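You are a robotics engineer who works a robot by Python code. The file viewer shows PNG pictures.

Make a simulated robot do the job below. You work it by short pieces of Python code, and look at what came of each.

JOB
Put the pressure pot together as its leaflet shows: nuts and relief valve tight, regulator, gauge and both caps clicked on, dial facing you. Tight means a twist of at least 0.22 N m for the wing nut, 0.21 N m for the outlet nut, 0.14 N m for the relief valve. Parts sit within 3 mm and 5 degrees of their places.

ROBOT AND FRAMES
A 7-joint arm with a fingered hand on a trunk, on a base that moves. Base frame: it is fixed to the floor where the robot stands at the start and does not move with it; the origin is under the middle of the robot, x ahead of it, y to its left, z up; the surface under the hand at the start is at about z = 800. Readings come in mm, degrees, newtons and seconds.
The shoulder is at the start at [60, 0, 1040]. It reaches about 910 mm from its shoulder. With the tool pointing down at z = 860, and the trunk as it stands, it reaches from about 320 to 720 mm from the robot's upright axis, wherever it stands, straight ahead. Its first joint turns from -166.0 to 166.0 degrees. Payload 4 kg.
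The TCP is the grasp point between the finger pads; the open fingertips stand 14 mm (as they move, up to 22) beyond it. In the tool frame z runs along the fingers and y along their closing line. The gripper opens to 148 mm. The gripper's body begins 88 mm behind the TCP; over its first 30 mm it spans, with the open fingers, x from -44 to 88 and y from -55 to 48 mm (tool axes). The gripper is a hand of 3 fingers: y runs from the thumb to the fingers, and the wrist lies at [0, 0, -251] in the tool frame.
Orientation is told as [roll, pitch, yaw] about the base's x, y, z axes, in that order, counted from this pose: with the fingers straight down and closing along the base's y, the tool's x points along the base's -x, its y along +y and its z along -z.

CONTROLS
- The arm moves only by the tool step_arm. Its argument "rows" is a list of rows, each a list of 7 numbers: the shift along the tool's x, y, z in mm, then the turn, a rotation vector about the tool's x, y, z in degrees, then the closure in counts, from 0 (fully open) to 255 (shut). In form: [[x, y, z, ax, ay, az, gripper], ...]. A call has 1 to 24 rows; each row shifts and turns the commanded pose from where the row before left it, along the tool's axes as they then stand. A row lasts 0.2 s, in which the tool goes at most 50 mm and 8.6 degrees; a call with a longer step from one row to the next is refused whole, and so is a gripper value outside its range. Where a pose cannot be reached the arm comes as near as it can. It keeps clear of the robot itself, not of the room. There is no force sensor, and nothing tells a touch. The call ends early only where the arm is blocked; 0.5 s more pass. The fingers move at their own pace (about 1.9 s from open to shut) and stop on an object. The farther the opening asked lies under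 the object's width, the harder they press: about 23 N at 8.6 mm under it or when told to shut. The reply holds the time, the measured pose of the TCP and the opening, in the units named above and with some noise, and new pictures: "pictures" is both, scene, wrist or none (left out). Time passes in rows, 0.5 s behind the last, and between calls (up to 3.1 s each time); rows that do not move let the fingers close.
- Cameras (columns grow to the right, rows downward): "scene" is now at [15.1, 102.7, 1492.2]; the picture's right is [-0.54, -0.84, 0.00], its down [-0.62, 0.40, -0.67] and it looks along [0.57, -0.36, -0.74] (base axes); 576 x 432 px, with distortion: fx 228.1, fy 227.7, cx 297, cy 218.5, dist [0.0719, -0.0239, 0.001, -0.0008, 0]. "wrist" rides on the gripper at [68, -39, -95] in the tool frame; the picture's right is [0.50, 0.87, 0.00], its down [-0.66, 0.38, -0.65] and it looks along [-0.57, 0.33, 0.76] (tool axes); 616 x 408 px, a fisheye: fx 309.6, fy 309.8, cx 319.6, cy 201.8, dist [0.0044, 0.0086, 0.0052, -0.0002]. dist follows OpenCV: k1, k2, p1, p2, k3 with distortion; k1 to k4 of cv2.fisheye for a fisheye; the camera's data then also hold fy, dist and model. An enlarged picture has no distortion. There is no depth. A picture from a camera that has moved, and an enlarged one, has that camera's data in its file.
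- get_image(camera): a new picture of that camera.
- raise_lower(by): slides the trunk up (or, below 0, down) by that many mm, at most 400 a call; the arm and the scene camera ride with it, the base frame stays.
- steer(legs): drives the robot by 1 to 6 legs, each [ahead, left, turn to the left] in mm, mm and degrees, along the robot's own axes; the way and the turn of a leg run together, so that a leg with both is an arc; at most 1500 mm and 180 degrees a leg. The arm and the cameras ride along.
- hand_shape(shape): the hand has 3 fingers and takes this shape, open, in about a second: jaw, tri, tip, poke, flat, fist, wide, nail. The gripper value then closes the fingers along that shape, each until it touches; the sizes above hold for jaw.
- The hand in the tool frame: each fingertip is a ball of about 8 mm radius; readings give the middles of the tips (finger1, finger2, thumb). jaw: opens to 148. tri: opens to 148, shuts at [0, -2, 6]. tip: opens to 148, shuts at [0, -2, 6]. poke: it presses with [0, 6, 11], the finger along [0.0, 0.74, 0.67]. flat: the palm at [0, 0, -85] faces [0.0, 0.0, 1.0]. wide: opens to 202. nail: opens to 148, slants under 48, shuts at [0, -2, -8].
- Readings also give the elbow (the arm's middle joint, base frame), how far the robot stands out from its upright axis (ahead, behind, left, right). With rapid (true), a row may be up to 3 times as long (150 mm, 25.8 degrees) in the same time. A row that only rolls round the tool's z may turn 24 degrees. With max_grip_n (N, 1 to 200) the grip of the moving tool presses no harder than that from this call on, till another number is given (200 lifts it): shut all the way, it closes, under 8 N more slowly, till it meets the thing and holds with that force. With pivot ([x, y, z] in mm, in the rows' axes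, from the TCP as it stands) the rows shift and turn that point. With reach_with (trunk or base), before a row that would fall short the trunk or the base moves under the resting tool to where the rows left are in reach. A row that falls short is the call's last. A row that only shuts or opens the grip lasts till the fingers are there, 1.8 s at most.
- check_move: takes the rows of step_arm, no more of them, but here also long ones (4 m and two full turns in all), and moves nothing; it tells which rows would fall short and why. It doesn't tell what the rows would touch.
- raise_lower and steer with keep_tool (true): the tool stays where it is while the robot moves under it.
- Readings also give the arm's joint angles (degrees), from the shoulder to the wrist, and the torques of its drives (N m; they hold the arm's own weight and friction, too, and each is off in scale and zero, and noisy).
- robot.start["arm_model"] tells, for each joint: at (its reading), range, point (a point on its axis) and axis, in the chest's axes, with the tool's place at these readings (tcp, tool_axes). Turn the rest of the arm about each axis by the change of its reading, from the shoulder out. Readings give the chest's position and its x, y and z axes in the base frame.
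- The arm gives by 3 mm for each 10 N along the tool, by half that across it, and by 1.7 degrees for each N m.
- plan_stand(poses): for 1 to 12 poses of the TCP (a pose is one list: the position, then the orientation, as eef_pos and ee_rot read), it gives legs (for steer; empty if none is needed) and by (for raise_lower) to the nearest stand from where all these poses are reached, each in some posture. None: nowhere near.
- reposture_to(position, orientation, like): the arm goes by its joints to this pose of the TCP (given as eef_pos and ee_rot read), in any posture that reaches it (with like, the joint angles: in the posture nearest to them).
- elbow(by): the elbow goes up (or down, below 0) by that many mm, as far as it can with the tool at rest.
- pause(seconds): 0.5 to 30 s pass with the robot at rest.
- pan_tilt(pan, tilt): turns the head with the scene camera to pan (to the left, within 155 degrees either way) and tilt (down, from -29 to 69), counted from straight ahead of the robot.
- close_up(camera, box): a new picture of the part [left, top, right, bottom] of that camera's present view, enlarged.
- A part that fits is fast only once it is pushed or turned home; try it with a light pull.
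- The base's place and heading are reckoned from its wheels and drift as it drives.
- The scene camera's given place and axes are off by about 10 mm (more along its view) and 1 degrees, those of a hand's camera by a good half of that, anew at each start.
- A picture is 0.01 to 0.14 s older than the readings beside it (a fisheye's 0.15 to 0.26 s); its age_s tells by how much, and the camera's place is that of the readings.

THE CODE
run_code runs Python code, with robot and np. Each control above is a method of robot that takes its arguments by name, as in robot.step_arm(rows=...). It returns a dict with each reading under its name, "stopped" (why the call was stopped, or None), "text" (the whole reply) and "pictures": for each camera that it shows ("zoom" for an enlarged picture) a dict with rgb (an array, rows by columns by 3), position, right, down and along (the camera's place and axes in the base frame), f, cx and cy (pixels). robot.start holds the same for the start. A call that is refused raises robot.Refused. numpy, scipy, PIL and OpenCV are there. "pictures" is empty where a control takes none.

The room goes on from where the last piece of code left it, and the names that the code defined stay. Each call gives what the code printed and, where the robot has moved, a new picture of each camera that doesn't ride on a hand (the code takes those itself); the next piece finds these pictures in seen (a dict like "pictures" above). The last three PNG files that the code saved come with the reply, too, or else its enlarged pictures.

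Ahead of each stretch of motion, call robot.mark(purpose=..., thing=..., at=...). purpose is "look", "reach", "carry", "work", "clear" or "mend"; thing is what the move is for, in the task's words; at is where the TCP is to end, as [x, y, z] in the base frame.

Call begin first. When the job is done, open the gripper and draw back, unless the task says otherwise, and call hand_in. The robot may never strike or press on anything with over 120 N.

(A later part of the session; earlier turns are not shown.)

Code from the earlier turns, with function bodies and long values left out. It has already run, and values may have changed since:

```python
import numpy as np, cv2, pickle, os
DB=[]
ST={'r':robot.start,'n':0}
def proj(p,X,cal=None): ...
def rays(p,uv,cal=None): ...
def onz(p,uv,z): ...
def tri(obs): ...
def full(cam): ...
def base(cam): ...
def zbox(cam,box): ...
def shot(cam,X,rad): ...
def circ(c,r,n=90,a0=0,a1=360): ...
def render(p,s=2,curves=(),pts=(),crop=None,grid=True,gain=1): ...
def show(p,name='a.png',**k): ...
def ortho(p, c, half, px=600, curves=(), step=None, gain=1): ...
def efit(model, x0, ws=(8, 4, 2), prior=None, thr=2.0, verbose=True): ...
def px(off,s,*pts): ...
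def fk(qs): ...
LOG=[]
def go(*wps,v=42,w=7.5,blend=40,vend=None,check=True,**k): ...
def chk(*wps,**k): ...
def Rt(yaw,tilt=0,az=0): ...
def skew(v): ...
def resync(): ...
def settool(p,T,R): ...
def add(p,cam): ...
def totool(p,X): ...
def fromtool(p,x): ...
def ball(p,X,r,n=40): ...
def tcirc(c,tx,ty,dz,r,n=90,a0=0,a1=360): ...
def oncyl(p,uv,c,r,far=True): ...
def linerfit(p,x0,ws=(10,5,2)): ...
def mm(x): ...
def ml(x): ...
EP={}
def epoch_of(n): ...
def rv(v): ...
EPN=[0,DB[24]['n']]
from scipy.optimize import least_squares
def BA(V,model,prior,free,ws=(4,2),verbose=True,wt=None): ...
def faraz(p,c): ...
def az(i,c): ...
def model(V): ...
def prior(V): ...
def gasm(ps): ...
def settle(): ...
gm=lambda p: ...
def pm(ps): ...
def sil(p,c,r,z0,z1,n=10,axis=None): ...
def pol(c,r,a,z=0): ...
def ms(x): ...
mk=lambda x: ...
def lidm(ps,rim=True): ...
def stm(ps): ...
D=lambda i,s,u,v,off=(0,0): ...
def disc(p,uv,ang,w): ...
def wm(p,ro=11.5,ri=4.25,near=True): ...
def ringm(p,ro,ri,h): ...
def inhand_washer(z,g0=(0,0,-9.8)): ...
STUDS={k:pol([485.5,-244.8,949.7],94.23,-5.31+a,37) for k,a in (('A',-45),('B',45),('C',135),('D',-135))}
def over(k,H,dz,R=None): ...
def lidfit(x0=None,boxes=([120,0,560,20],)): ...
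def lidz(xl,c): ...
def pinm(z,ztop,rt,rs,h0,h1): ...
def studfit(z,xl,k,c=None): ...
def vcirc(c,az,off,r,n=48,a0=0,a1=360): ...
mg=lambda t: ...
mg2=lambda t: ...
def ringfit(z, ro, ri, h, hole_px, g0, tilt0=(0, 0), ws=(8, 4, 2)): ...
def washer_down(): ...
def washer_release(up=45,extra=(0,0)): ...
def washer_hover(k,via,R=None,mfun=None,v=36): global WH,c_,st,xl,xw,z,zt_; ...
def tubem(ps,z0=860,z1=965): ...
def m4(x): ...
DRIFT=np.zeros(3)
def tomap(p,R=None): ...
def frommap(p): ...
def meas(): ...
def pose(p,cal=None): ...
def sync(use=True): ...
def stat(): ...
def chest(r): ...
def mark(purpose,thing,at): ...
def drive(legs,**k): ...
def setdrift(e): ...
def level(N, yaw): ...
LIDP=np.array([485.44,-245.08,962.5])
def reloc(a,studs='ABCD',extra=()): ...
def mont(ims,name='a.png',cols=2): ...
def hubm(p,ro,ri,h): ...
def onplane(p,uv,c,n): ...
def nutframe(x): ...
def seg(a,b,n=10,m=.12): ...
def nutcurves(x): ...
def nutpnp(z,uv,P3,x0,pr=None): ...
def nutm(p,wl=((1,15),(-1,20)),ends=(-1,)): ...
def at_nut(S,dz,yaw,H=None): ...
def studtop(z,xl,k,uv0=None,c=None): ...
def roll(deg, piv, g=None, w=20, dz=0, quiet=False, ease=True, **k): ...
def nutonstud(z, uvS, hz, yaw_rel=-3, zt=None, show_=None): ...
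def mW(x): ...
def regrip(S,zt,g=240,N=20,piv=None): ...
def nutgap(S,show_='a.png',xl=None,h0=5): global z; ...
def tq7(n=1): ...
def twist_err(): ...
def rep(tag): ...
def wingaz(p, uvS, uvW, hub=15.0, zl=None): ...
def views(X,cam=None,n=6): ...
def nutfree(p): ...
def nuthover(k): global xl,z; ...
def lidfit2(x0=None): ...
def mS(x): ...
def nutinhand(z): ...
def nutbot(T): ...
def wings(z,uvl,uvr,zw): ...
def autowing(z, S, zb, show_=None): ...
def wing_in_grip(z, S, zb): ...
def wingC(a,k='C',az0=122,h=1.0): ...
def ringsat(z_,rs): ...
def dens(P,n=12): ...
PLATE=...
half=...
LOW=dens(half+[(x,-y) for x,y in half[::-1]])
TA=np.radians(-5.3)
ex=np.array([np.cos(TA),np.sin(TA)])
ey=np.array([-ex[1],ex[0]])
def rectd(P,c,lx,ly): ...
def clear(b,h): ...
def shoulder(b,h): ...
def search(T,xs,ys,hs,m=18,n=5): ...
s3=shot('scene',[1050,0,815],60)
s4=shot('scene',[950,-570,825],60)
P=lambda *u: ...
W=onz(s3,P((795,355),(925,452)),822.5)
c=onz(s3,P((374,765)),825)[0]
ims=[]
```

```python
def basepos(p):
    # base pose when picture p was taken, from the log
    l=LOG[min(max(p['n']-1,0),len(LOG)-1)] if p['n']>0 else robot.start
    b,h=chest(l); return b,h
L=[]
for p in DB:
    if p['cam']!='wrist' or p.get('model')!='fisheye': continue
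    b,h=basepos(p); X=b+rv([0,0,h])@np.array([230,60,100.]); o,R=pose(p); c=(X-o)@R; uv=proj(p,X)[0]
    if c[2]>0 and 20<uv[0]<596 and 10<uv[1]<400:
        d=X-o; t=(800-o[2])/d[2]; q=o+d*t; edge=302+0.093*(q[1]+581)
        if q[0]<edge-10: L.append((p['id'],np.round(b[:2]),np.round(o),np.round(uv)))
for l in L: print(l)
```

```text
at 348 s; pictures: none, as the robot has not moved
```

```python
L=[]
for p in DB:
    if p['cam']!='wrist': continue
    b,h=basepos(p); n=0
    for Xb in ([264,0,100.],[235,-125,100],[170,-230,100],[0,-300,100]):
        X=b+rv([0,0,h])@np.array(Xb); o,R=pose(p); c=(X-o)@R
        if c[2]<=0: continue
        uv=proj(p,X)[0]; H,W=p['rgb'].shape[:2]
        d=X-o; t=(800-o[2])/d[2]; q=o+d*t; edge=302+0.093*(q[1]+581)-20
        if 10<uv[0]<W-10 and 5<uv[1]<H-5 and q[0]<edge: n+=1
    if n: L.append((n,p['id'],np.round(b[:2]).tolist(),np.round(o).tolist()))
for l in sorted(L,reverse=True)[:14]: print(l)
ims=[]
for n,i,_,_ in sorted(L,reverse=True)[:6]:
    b,h=basepos(DB[i]); Q=rv([0,0,h]); cs=[b+np.c_[np.array(half+[(x,-y) for x,y in half[::-1]]+half[:1]),np.full(2*len(half)+1,100.)]@Q.T]
    ims.append(ortho(DB[i],b+[100,-100,100],330,600,curves=cs,gain=1.4))
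mont(ims,'a.png',3)
```

```text
(2, 23, [1.0, 0.0], [278.0, -165.0, 1346.0])
(2, 10, [-0.0, 0.0], [278.0, -165.0, 1232.0])
(1, 213, [93.0, -79.0], [351.0, -193.0, 1068.0])
(1, 183, [94.0, -79.0], [355.0, -168.0, 1102.0])
(1, 11, [-0.0, 0.0], [278.0, -165.0, 1232.0])
at 348 s; pictures: a.png
```

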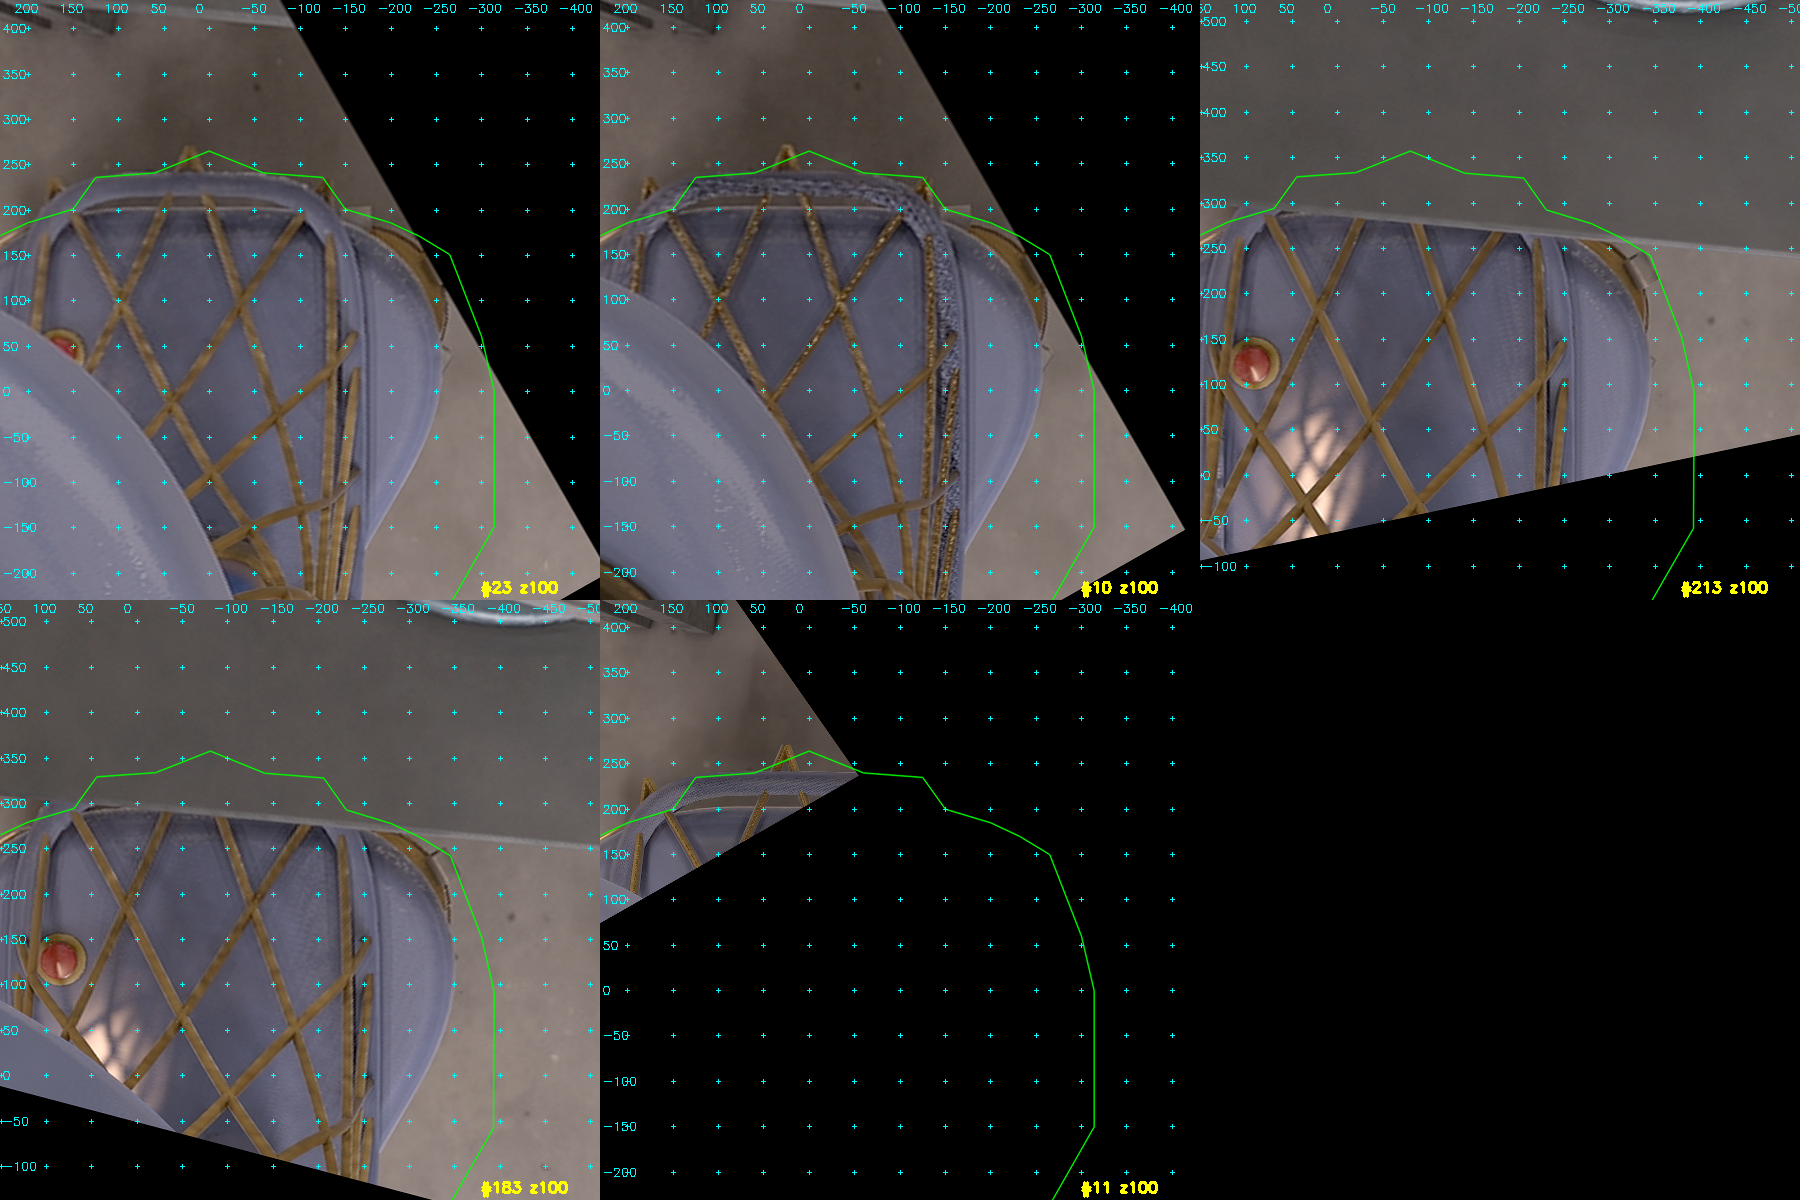

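```python
ims=[]
for i in (11,10,23):
    uv=proj(DB[i],[395,130,150])[0]; h=110 if i==11 else 40
    ims.append(render(DB[i],s=300/h,crop=(uv[0]-h,uv[1]-h,uv[0]+h,uv[1]+h),gain=1.8,curves=[seg([398,133,0],[398,133,700],20,0)])); print(i,uv-h)
mont(ims,'a.png',3)
o,d=rays(l if isinstance(l,dict) else DB[308],px(0,2,(615,300),(758,450))) if False else rays(DB[308],px(0,2,(615,300),(758,450)))
print(o,[(o+dd*(398-o[0])/dd[0]).round() for dd in d])
```

```text
11 [ -2.97 382.16]
10 [ 18.21 422.14]
23 [ 13.19 414.78]
[  95.09   22.99 1613.17] [array([398., 128., 640.]), array([398., 127., 401.])]
at 348 s; pictures: a.png
```

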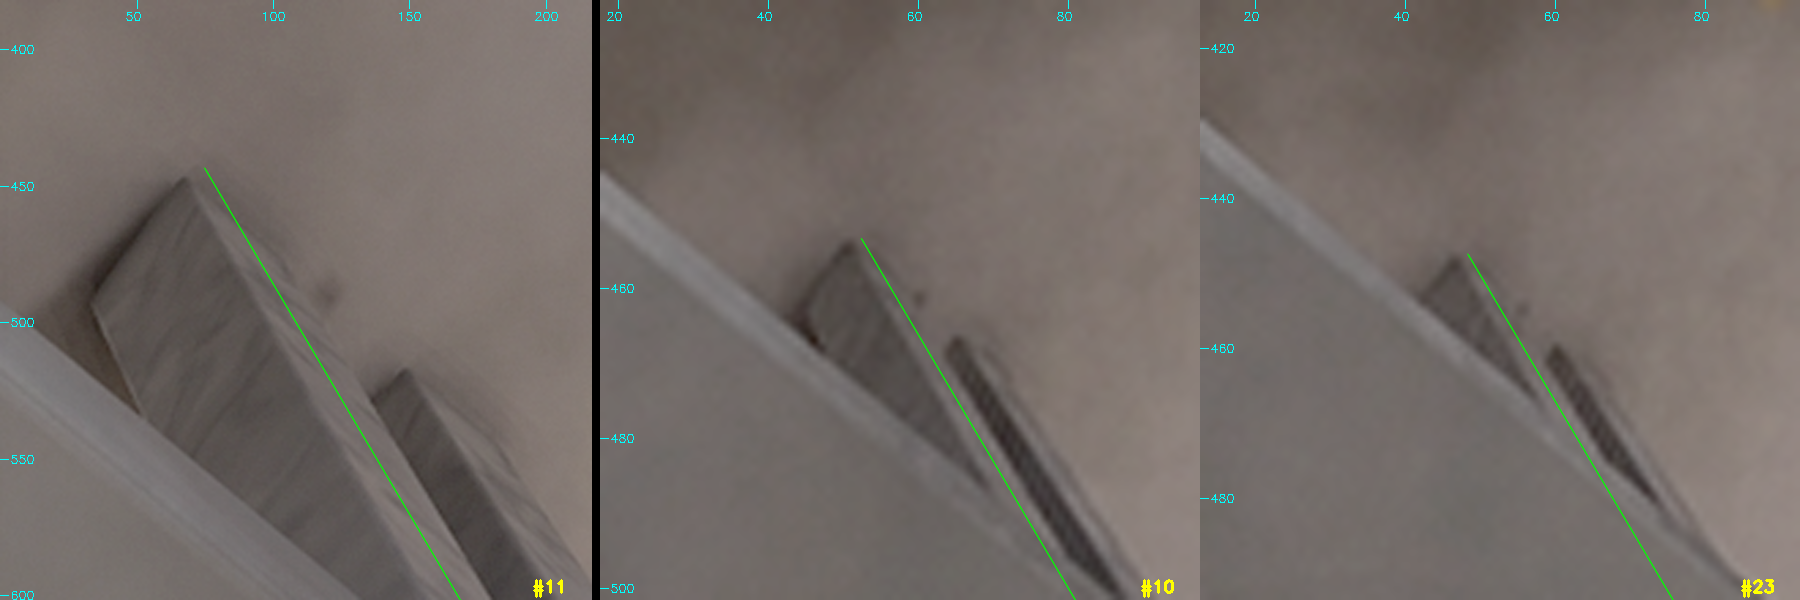

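```python
half=[(272,0),(246,18),(244,100),(241,136),(215,152),(200,185),(170,235),(145,262),(60,275),(0,314),(-150,314),(-280,240),(-326,100)]
LOW=dens(half+[(x,-y) for x,y in half[::-1]])
def clear(b,h):
    Q=rv([0,0,h])[:2,:2]; Pl=b+PLATE@Q.T; Lo=b+LOW@Q.T
    return (np.min(np.linalg.norm(Pl-[485.5,-244.8],axis=1))-110, rectd(Lo,np.array([402,127]),700,130), rectd(Lo,np.array([340,-604]),700,-140), np.min(np.linalg.norm(Pl-[573,-663],axis=1))-8)
for l_ in search(np.array([1061,-31]),np.arange(150,300,2.),np.arange(-140,-40,3.),range(10,65,5),m=14): print(l_,np.round(clear(np.array(l_[1:3]),l_[3])))
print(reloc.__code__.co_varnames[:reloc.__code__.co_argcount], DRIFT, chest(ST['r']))
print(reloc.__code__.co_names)
```

```text
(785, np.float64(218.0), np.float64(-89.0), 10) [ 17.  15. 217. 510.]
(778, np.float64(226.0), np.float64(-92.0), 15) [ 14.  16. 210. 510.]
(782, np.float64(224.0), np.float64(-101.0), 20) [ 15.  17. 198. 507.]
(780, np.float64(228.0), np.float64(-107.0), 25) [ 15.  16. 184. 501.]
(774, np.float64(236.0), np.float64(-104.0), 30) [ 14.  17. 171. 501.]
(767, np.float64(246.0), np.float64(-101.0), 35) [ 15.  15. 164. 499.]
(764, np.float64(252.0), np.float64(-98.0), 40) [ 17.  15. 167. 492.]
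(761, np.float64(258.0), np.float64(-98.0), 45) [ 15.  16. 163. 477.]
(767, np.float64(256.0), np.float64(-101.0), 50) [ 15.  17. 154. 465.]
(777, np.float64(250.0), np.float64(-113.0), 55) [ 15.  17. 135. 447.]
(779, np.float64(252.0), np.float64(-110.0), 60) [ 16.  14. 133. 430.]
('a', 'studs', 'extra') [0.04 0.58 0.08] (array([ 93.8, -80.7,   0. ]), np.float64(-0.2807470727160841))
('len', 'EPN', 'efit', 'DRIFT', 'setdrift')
at 348 s; pictures: none, as the robot has not moved
```

```python
mark('clear','wing nut',[550,-325,1060])
go(([544,-318,1015],None,175),([552,-326,1062],Rt(-55),195),blend=25,quiet=True); sync(); stat()
a=shot('scene',[486,-245,965],135); reloc(a,studs='BD'); print(DRIFT)
def basemap():
    r=ST['r']; x,y,h=r['robot x, y, heading']; b,hc=chest(r); return tomap(b)[:2],hc+DRIFT[2]
def leg_to(b1,h1):
    # arc whose end is b1,h1
    b0,h0=basemap(); d=rv([0,0,-h0])[:2,:2]@(np.array(b1)-b0); t=np.radians(h1-h0)
    if abs(t)<1e-4: return [float(d[0]),float(d[1]),0.]
    A=np.array([[np.sin(t),np.cos(t)-1],[1-np.cos(t),np.sin(t)]])/t
    v=np.linalg.solve(A,d); return [float(v[0]),float(v[1]),float(h1-h0)]
def arcpath(leg,n=20,b0=None,h0=None):
    if b0 is None: b0,h0=basemap()
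    out=[]
    for s in np.linspace(0,1,n)[1:]:
        t=np.radians(leg[2]*s)+1e-9; A=np.array([[np.sin(t),np.cos(t)-1],[1-np.cos(t),np.sin(t)]])/t
        out.append((b0+rv([0,0,h0])[:2,:2]@A@np.array(leg[:2])*s,h0+leg[2]*s))
    return out
leg=leg_to([222,-98],45); print(leg,basemap()); print(np.round(np.min([clear(b,h) for b,h in arcpath(leg)],0)))
b0,h0=basemap(); print('if the leg were a plain shift:',b0+np.array(leg[:2]),np.round(clear(b0+np.array(leg[:2]),45)))
```

```text
t 349.3 pos [ 551.85 -326.53 1061.7 ] rot [ -0.1   -0.1  -55.02] err [-0.14 -0.47 -0.25] [-0.13  0.02 -0.02] gap 33.4 g 195 
  q [-100.1, -48.4, -104.2, 96.3, -48.6, 75.3, -29.7] tq [-0.16, 13.1, 5.57, -4.78, -0.07, 0.1, -0.05] 
  tips [[17.6, 9.8, 5.2], [-17.9, 10.3, 4.5], [0.7, -23.6, 5.5]] chest [93.8, -80.7, 1154.6] 
fit [ 1.03 -0.71  0.99] n 167 of 180 med 0.10 px in 0.93
[ 1.03 -0.71  0.99]
[118.92023770559852, -60.98775013095276, 44.28734343724135] (array([ 92.02, -88.24]), np.float64(0.7126565627586563))
[ 44.  31. 171. 501.]
if the leg were a plain shift: [ 210.94 -149.23] [ 23.  83. 126. 472.]
at 349 s; pictures: scene, 714_zoom.png
```

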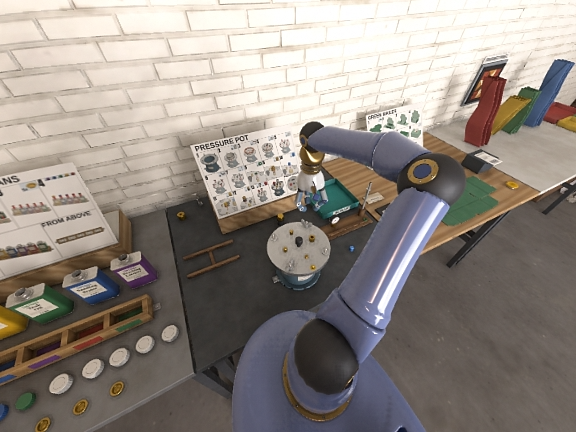

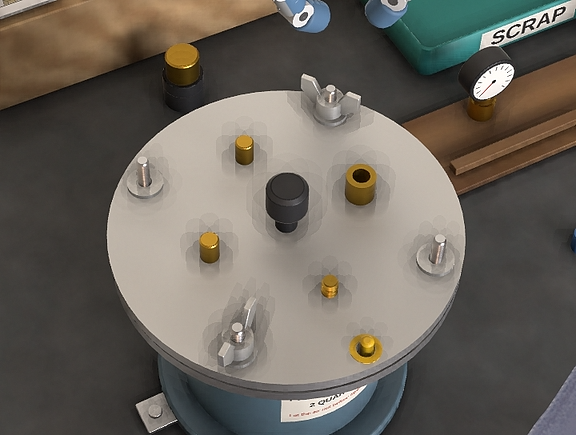

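```python
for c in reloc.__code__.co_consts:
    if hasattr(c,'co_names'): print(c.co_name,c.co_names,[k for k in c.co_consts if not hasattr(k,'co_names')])
a=full('scene'); a0=DB[192]
def table_matches(a0,a,zz=800):
    g0=cv2.cvtColor(a0['rgb'],cv2.COLOR_RGB2GRAY); g1=cv2.cvtColor(a['rgb'],cv2.COLOR_RGB2GRAY)
    p0=cv2.goodFeaturesToTrack(g0,400,.02,6); p1,st,er=cv2.calcOpticalFlowPyrLK(g0,g1,p0,None,winSize=(11,11),maxLevel=2)
    ok=(st.ravel()==1)&(er.ravel()<6); return p0[ok,0],p1[ok,0]
u0,u1=table_matches(a0,a); X0=onz(a0,u0,815); 
ok=(np.abs(X0[:,0]-700)<420)&(np.abs(X0[:,1])<1300)&(np.linalg.norm(u0-u1,axis=1)<4)&(np.linalg.norm(X0[:,:2]-[486,-245],axis=1)>220)
e0=EP[len(EPN)-1].copy(); print(len(EPN),EPN,EP,a0['n'],ok.sum())
def res(e):
    EP[len(EPN)-1]=np.array([0.04,0.58,0.08]); X=onz(a0,u0[ok],815)
    EP[len(EPN)-1]=e; return (proj(a,X)-u1[ok]).ravel()
s_=least_squares(res,[0,0,0.],loss='cauchy',f_scale=.2); print(s_.x,np.median(np.abs(s_.fun))); EP[len(EPN)-1]=e0
```

```text
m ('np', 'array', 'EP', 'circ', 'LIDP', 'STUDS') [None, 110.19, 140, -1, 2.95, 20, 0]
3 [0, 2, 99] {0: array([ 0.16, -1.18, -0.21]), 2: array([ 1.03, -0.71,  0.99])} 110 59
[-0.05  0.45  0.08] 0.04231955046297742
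at 349 s; pictures: none, as the robot has not moved
```

```python
setdrift(np.array([0.0,0.5,0.08]))
a=shot('scene',[486,-245,965],135)
def potcheck(a,show_=None):
    xl=efit(lambda x:[(a,circ([x[0],x[1],LIDP[2]],110.19,140),-1)],LIDP[:2],ws=(6,3,2),verbose=False); print('lid',xl-LIDP[:2])
    out={}
    for k in 'ABCD':
        x=efit(lambda x:[(a,circ([x[0],x[1],STUDS[k][2]],2.95,24),0)],STUDS[k][:2],ws=(3,2,1.5),verbose=False); out[k]=x; print(k,x-STUDS[k][:2])
    if show_: show(a,show_,s=3,curves=[circ([*xl,LIDP[2]],110.19)]+[circ([*out[k],986.7],2.95) for k in out])
    return xl,out
potcheck(a,'a.png'); print('before'); _=potcheck(DB[269])
```

```text
lid [-0.98  1.26]
A [-0.19 -0.01]
B [-0.25 -0.07]
C [-0.16 -0.09]
D [-0.22 -0.  ]
before
lid [-1.32  0.58]
A [-0.26 -0.11]
B [-0.3  -0.16]
C [-0.24 -0.16]
D [-1.37 -0.21]
at 349 s; pictures: a.png
```

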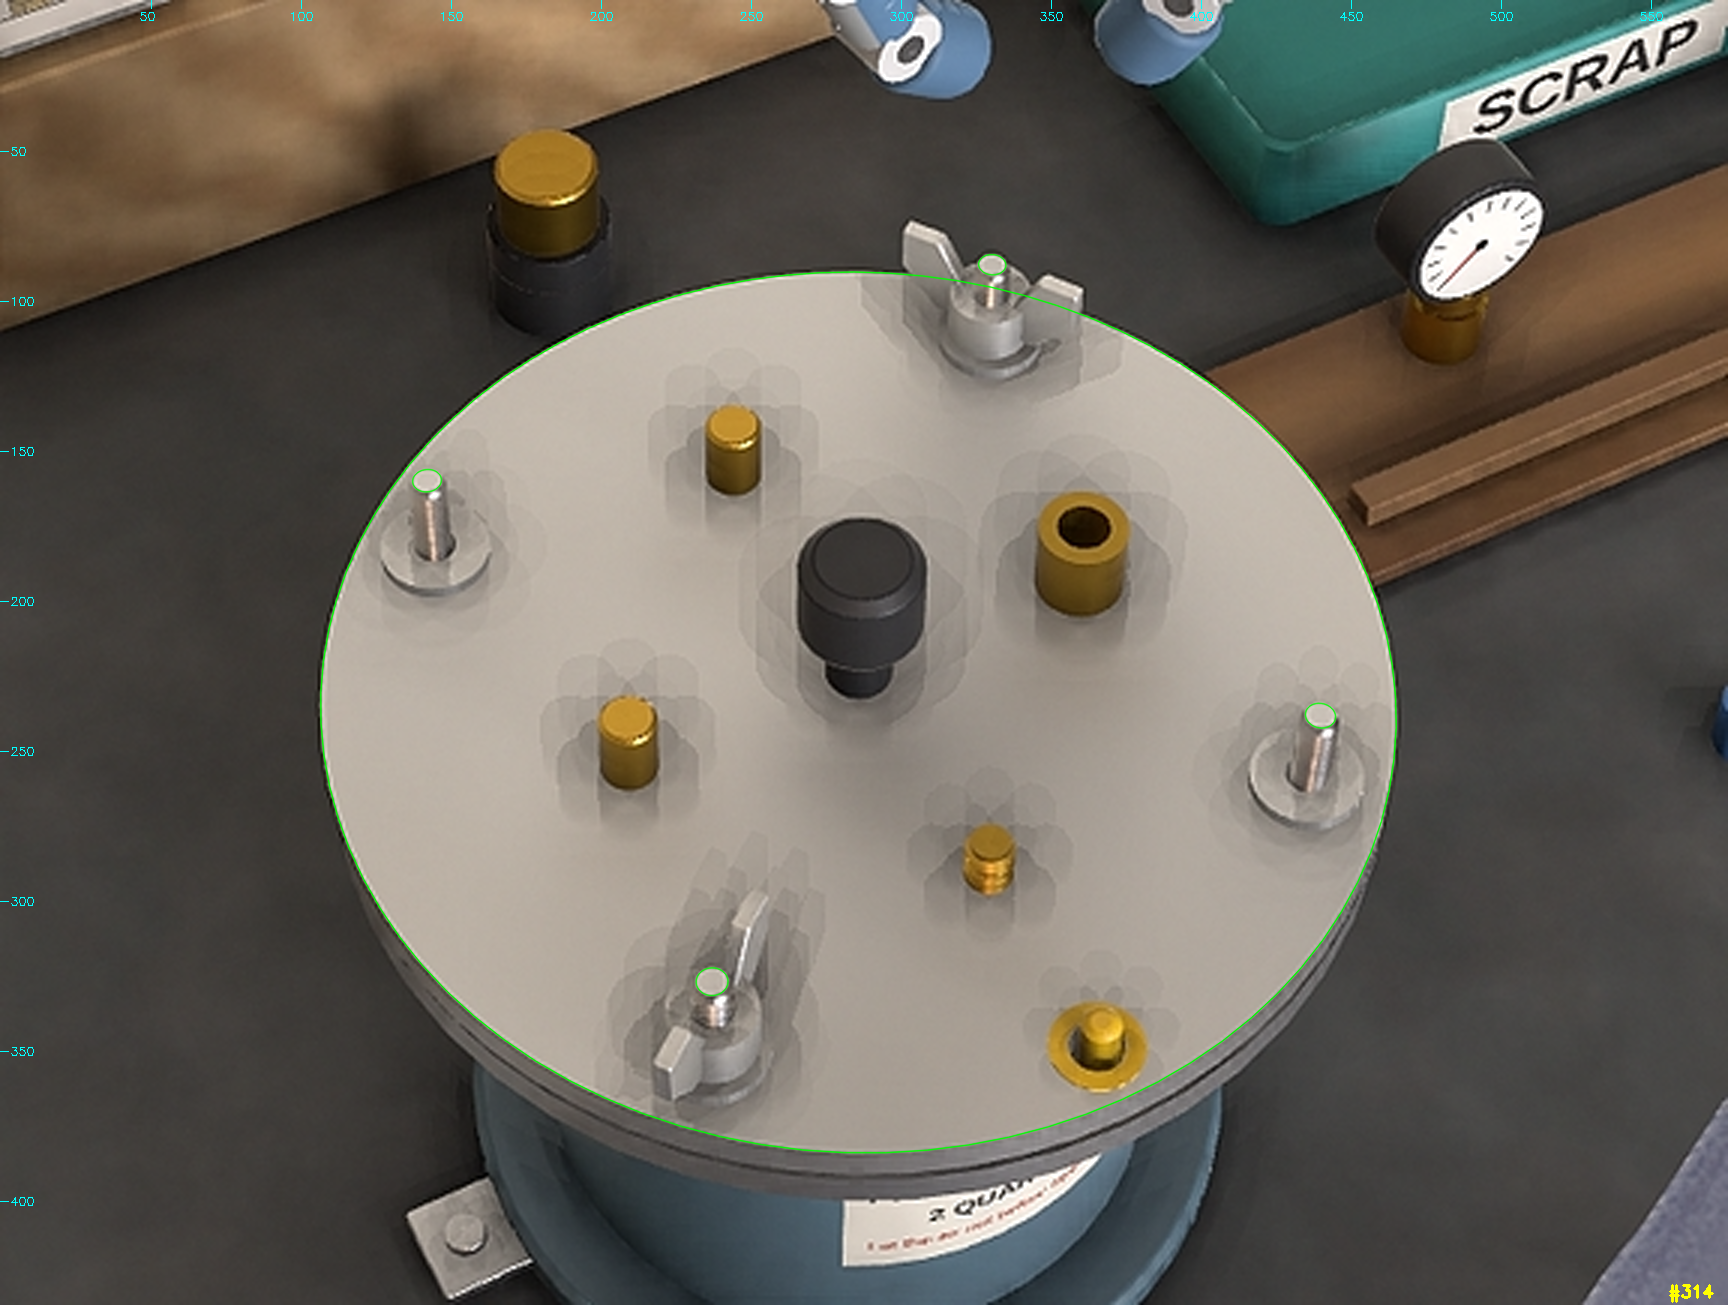

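```python
LIDP=np.array([484.65,-243.8,962.5])
def reloc(a,studs='ABCD',lid=True,e0=None):
    ep=len(EPN)-1
    def m(e):
        EP[ep]=np.array(e)
        return ([(a,circ(LIDP,110.19,100),-1)] if lid else [])+[(a,circ(STUDS[k],2.95,30),0) for k in studs]
    e=efit(m,DRIFT.copy() if e0 is None else e0,ws=(14,7,3,2)); EP[ep]=DRIFT.copy(); setdrift(e); return m
leg=leg_to([224,-98],45); print(leg)
mark('reach','wing nut',[720,50,1062])
r=drive([leg])
a=shot('scene',[486,-245,965],135); show(a,'a.png',s=2.5,curves=[circ(LIDP,110.19)]+[circ(STUDS[k],3) for k in 'ABCD'])
show(base('scene'),'b.png',s=2.5)
```

```text
[117.02623758116061, -67.38682735637622, 45.200747072716084]
base (map) [223.89 -97.87   0.  ] 45.37170276355919 None
t 351.8 pos [ 721.98   57.13 1061.8 ] rot [-0.   -0.1  -9.52] err [ 1.98 -0.58 -0.15] [-0.01 -0.09 -0.09] gap 34.7 g 195 
  q [-100.1, -48.4, -104.2, 96.3, -48.7, 75.3, -29.7] tq [0.31, 13.26, 6.06, -4.41, 0.05, -0.03, -0.04] 
  tips [[21.2, 11.4, 6.5], [-22.5, 11.8, 5.6], [0.2, -25.3, 6.1]] chest [224.1, -98.0, 1155.5]
at 352 s; pictures: scene, a.png, b.png
```

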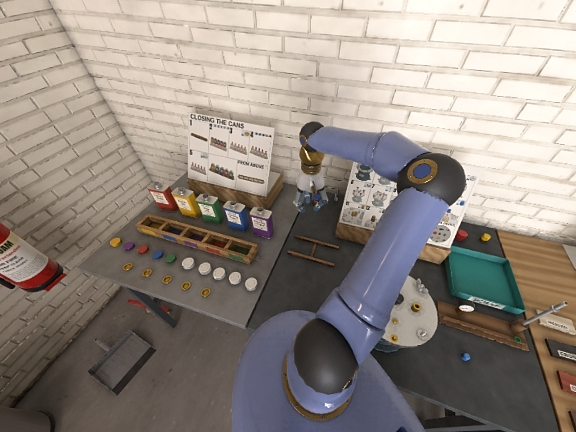

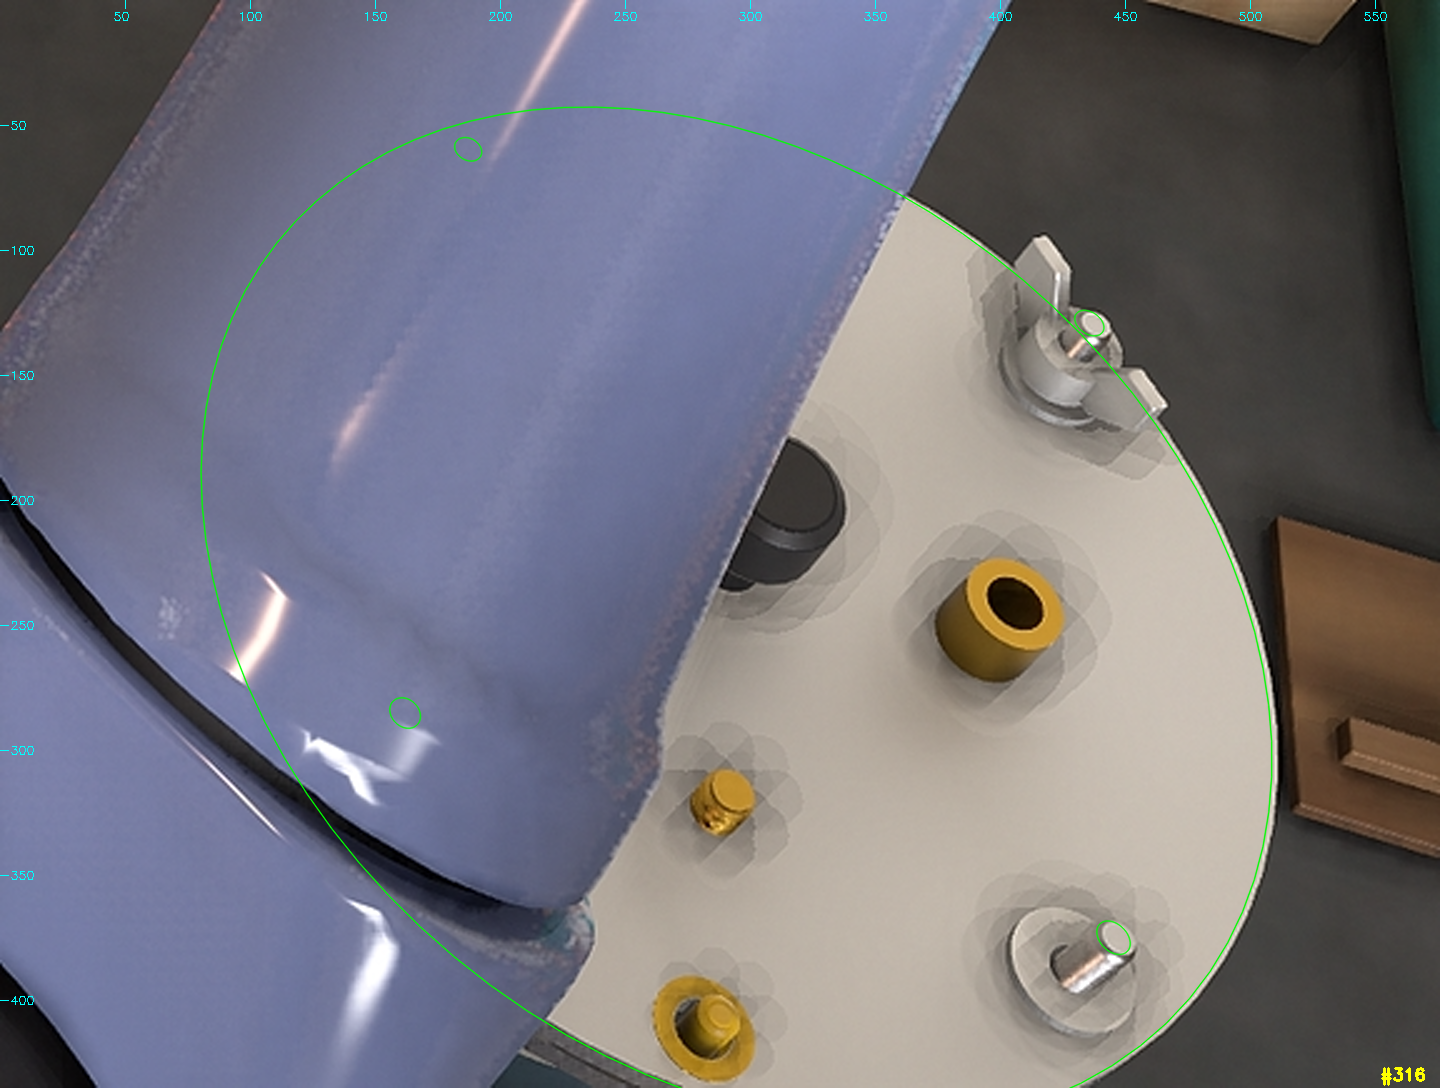

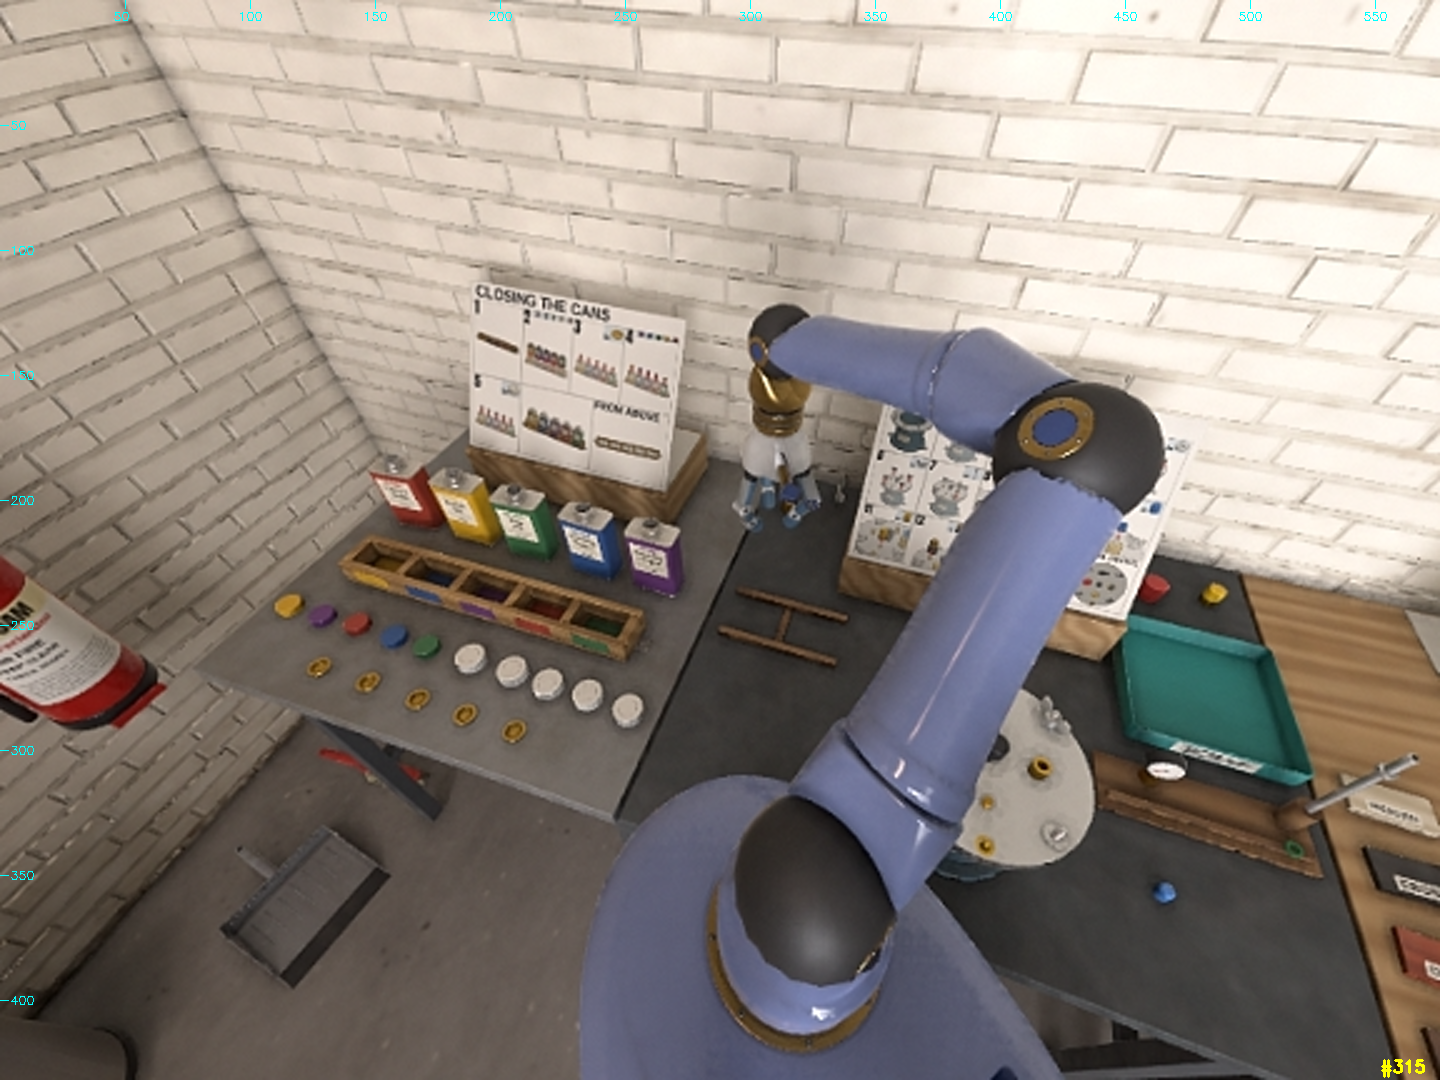

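```python
m=reloc(a,studs='AD',lid=False); print(DRIFT,basemap())
b,h=basemap(); pl=np.c_[b+PLATE@rv([0,0,h])[:2,:2].T,np.full(len(PLATE),950.)]
g=zbox('scene',[340,320,430,388])
im=render(g,s=1.6,curves=[circ([485.5,-244.8,950],110),circ(LIDP,110)],gain=1.3)
for q in proj(g,pl): cv2.circle(im,(int(q[0]*1.6),int(q[1]*1.6)),2,(255,0,255),-1)
s3=shot('scene',[1040,-40,850],80)
mont([im,render(s3,s=1.6,gain=1.3)],'a.png',2)
s4=shot('scene',[940,-590,825],70); show(s4,'b.png',s=2.5,gain=1.3)
```

```text
fit [-0.3   1.69  0.3 ] n 60 of 60 med 0.06 px in 0.93
[-0.3   1.69  0.3 ] (array([223.03, -97.68]), np.float64(45.590783014326895))
at 352 s; pictures: a.png, b.png
```

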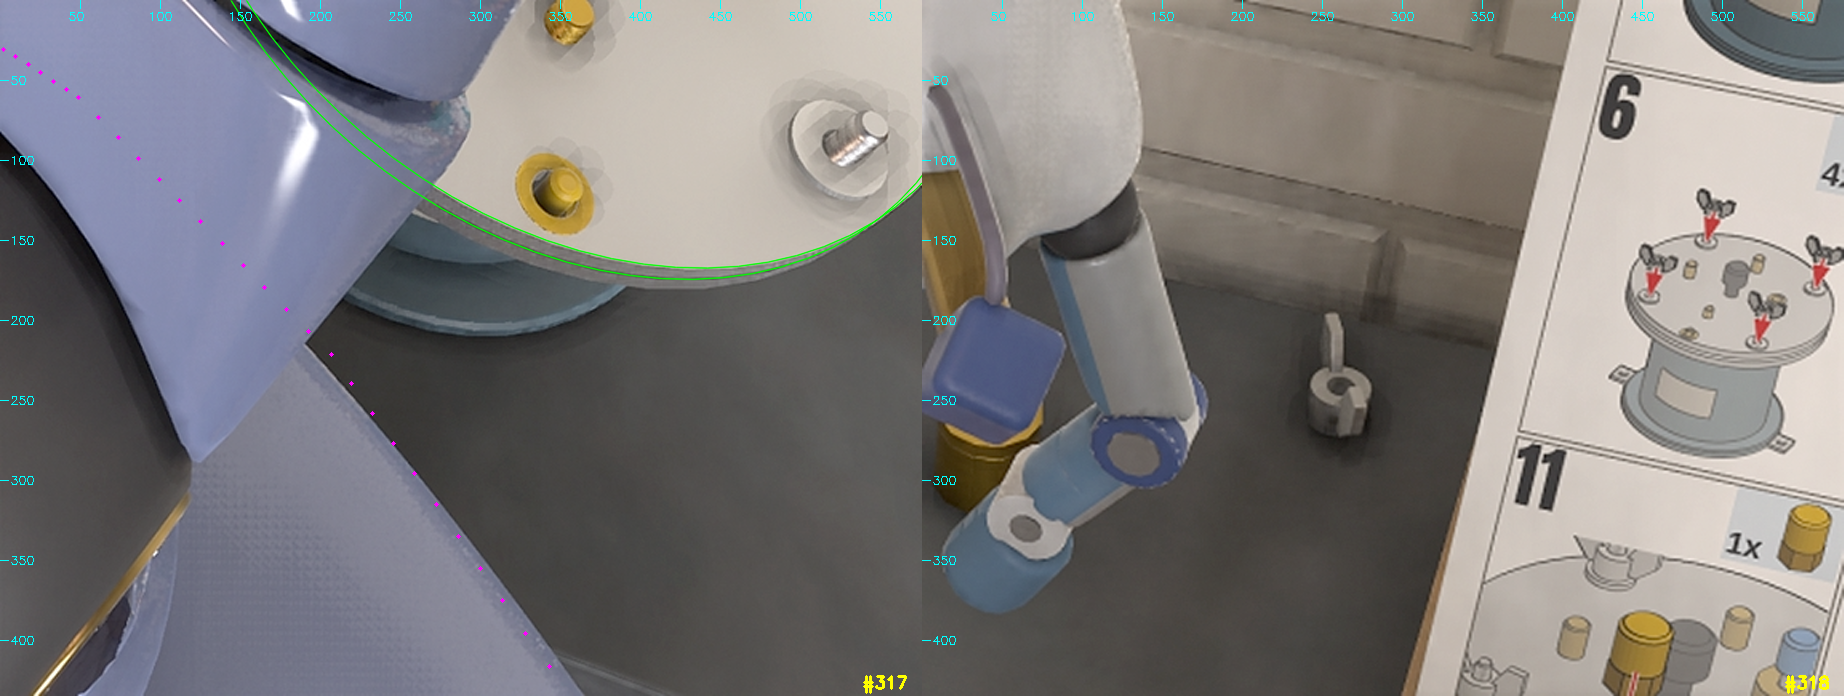

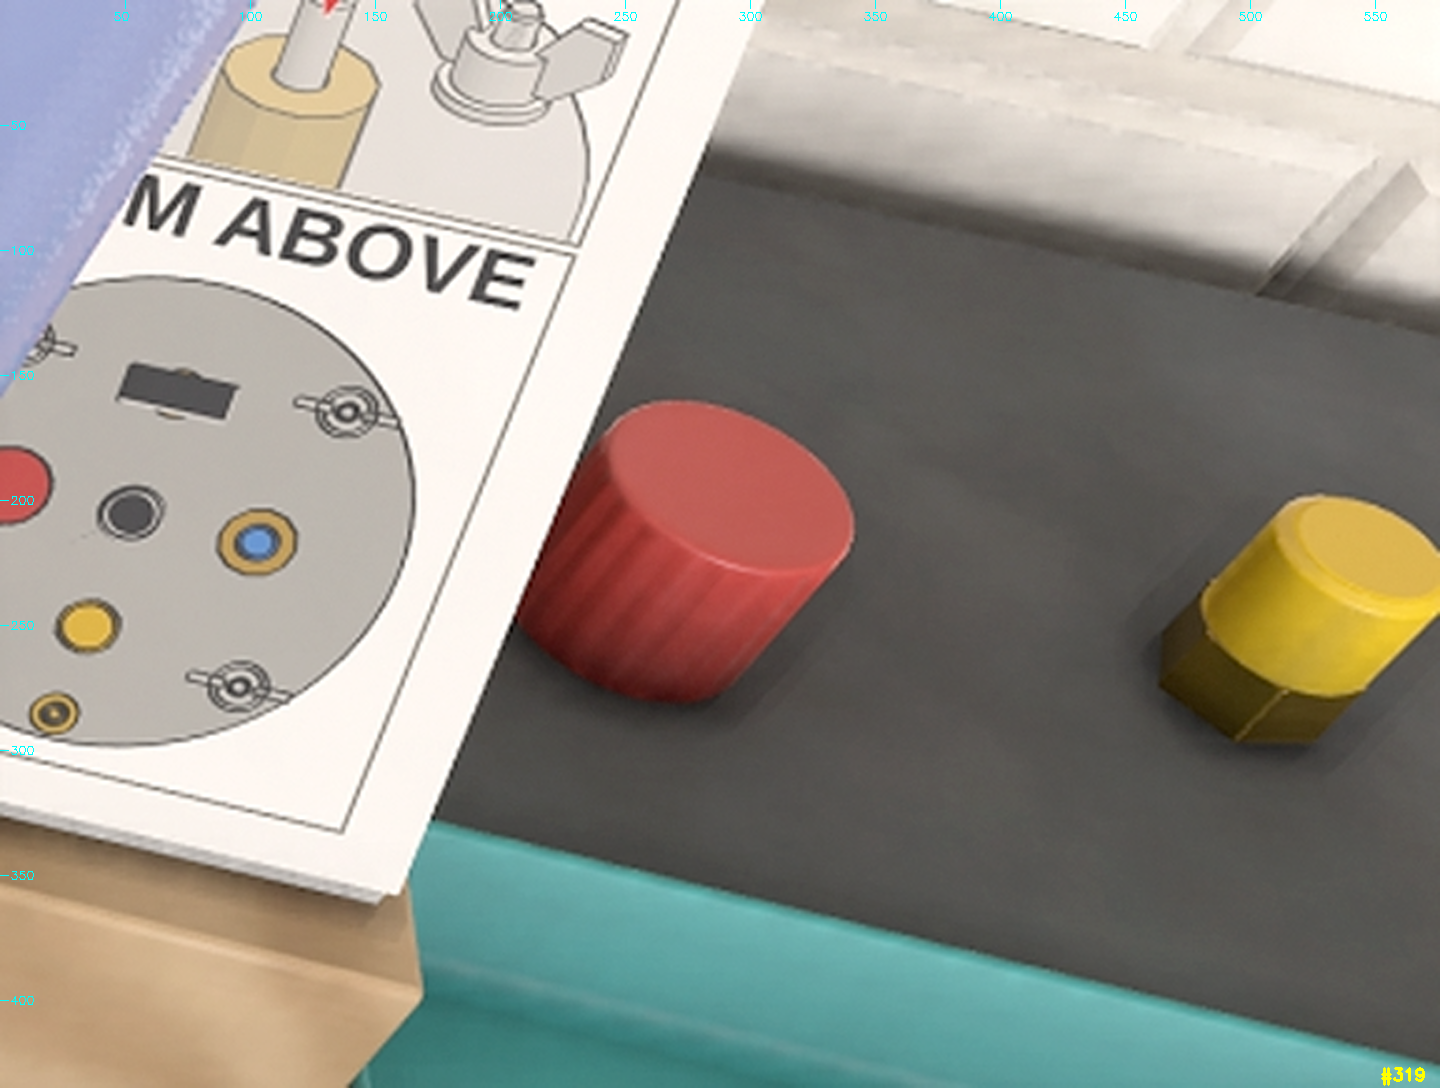

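```python
def plane(p,uv):
    o,d=rays(p,uv); n=np.cross(d[0],d[1]); n/=np.linalg.norm(n); return n,n@o
def line2(p1,p2,zs):
    return np.array([np.r_[np.linalg.solve(np.array([p1[0][:2],p2[0][:2]]),[p1[1]-p1[0][2]*zz,p2[1]-p2[0][2]*zz]),zz] for zz in zs])
A_=plane(DB[309],px(0,2.5,(1033,0),(1370,893))); B_=plane(s3,px((922,0),1.6,(1578,0),(1425,695)))
print(np.round(line2(A_,B_,[890,950,1000,1050,1100,1150]),0))
print('leaflet corners',tri([(DB[192],px(0,2.5,(476,363))[0]),(DB[315],px(0,2.5,(897,372))[0])]))
print('wn3',tri([(DB[309],px(0,2.5,(879,445))[0]),(s3,px((922,0),1.6,(1341,385))[0])]),onz(s3,px((922,0),1.6,(1341,385)),812.1))
W=onz(s3,px((922,0),1.6,(1331,315),(1352,402)),822.5); print(W,np.degrees(np.arctan2(*(W[0]-W[1])[[1,0]])))
print('back edge',onz(s3,px((922,0),1.6,(1180,283),(1490,355)),800))
print('block top left edge',onz(s3,px((922,0),1.6,(1465,490),(1407,693)),890))
c=onz(s4,px(0,2.5,(730,487)),833)[0]
xr=efit(lambda x:[(s4,circ(x[:3],x[3],60),0),(s4,circ([x[0],x[1],800],x[4],30,120,220),0)],np.r_[c,17,16],ws=(14,8,4,2),prior=lambda x:[(x[3]-x[4]-.5)/.5])
c=onz(s4,px(0,2.5,(1365,547)),835)[0]; print('relief top if 835',c,'base',onz(s4,px(0,2.5,(1160,682),(1240,742),(1312,742)),800))
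```

```text
[[ 866.  -64.  890.]
 [ 882.  -65.  950.]
 [ 895.  -66. 1000.]
 [ 909.  -66. 1050.]
 [ 922.  -67. 1100.]
 [ 936.  -67. 1150.]]
leaflet corners (array([1012.76,  -79.43, 1133.72]), [2.67, 2.67])
wn3 (array([1055.38,  -31.22,  816.97]), [0.16, 0.16]) [[1061.11  -31.16  812.1 ]]
[[1079.85  -24.55  822.5 ]
 [1042.65  -35.08  822.5 ]] 15.796489559867494
back edge [[1109.94   23.09  800.  ]
 [1099.59  -74.22  800.  ]]
block top left edge [[939.41 -67.06 890.  ]
 [861.83 -59.79 890.  ]]
fit [ 941.54 -586.55  833.28   18.22   17.77] n 89 of 90 med 0.16 px in 0.91
relief top if 835 [ 950.81 -681.71  835.  ] base [[ 947.71 -669.65  800.  ]
 [ 937.45 -678.87  800.  ]
 [ 940.24 -690.33  800.  ]]
at 352 s; pictures: none, as the robot has not moved
```

```python
def handpts(rt,cam=True):
    L=[]; rm=40+0.42*rt
    for al in (30,150,270):
        u=np.array([np.cos(np.radians(al)),np.sin(np.radians(al)),0]); zz=np.array([0,0,1.])
        K=[(rt,6,8.3),(rt+17,-11,11.5),(rm,-42,13.5),(38,-95,14)]
        for a_,b_ in zip(K[:-1],K[1:]):
            for t in np.linspace(0,1,6)[:-1]:
                r_,z_,R_=np.array(a_)*(1-t)+np.array(b_)*t; L.append(np.r_[u*r_+zz*z_,R_])
    for al in range(0,360,30): L.append([40*np.cos(np.radians(al)),40*np.sin(np.radians(al)),-103,15])
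    for z_ in (-135,-165,-195,-225,-251): L.append([0,0,z_,45])
    if cam: L+=[[76,-44,-103,24],[60,-35,-125,15]]
    return np.array(L,float)
def d_leaflet(X):
    u=(X[:,:2]-[812,-55.5])@ex; v=(X[:,:2]-[812,-55.5])@ey; zz=X[:,2]
    dv=np.maximum(v,-432-v); dp=np.maximum.reduce([-u,u-216,zz-1140,np.minimum((zz-897-(u-5)*1.22)/1.577,np.inf)*(zz>890)+(zz<=890)*-50])
    return np.where((dv>0)&(dp>0),np.hypot(dv,dp),np.maximum(dv,dp))
def d_wall(X): return -((X[:,:2]-[1106,-31])@ex)
def hand_clear(p,R,rt,fs=(d_leaflet,d_wall)):
    H=handpts(rt); X=p+H[:,:3]@R.T; return [float(np.min(f(X)-H[:,3])) for f in fs]+[float(np.min(X[3:,2]-H[3:,3]-800))]
print(Rt(0,30,0)@[0,0,1.], Rt(-42,28,-15)@[0,1,0])
sh=np.array([*shoulder([258,-98],45.6),1094]); N3=np.array([1061.1,-31.3,800])
def tiltgrasp(N,wa,th,ph,dy=0,h0=9.3,rc=16.5):
    R=Rt(wa-60+dy,th,ph); B=np.array([[rc*np.cos(np.radians(a_)),rc*np.sin(np.radians(a_)),6] for a_ in (30,150,270)])@R.T
    low=np.argsort(B[:,2])[:2]
    cen=B.mean(0); p=np.r_[N[:2]-cen[:2],800+h0-B[:,2].min()]
    return p,R,(p+B)[:,2]-800
for ph in (-5,-15,-25,-35):
    for th in np.arange(20,40,.5):
        p,R,hs=tiltgrasp(N3,17,th,ph); w=p-251*R[:,2]
        if np.linalg.norm(w-sh)<656: break
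    for dy in (0,-8):
        p,R,hs=tiltgrasp(N3,17,th,ph,dy); print(ph,th,dy,np.round(hs,1),np.round(hand_clear(p,R,24),1),np.round(hand_clear(p,R,17),1))
```

```text
[ 0.5   0.   -0.87] [0.62 0.76 0.21]
-5 25.0 0 [11.  20.5  9.3] [-7.8  3.5 -1. ] [-7.8  9.1  0.9]
-5 25.0 -8 [12.6 21.   9.3] [-6.9  4.6 -1.3] [-6.9 10.3  0.8]
-15 26.5 0 [ 9.3 20.6  9.7] [-2.8  4.3 -0.1] [-0.5 10.5  1.3]
-15 26.5 -8 [10.6 20.9  9.3] [ 1.7  5.4 -1. ] [ 1.7 11.4  0.9]
-25 29.0 0 [ 9.3 22.5 12.2] [1.2 5.  2.3] [ 3.5 11.2  3.8]
-25 29.0 -8 [ 9.3 21.8 10.3] [5.5 6.3 0.4] [ 7.7 12.2  1.9]
-35 34.0 0 [ 9.3 25.1 15.3] [ 6.7  6.5 -0.3] [ 9.1 12.4  2.8]
-35 34.0 -8 [ 9.3 24.7 13.2] [10.7  7.9  0.7] [12.9 13.6  3.4]
at 352 s; pictures: none, as the robot has not moved
```

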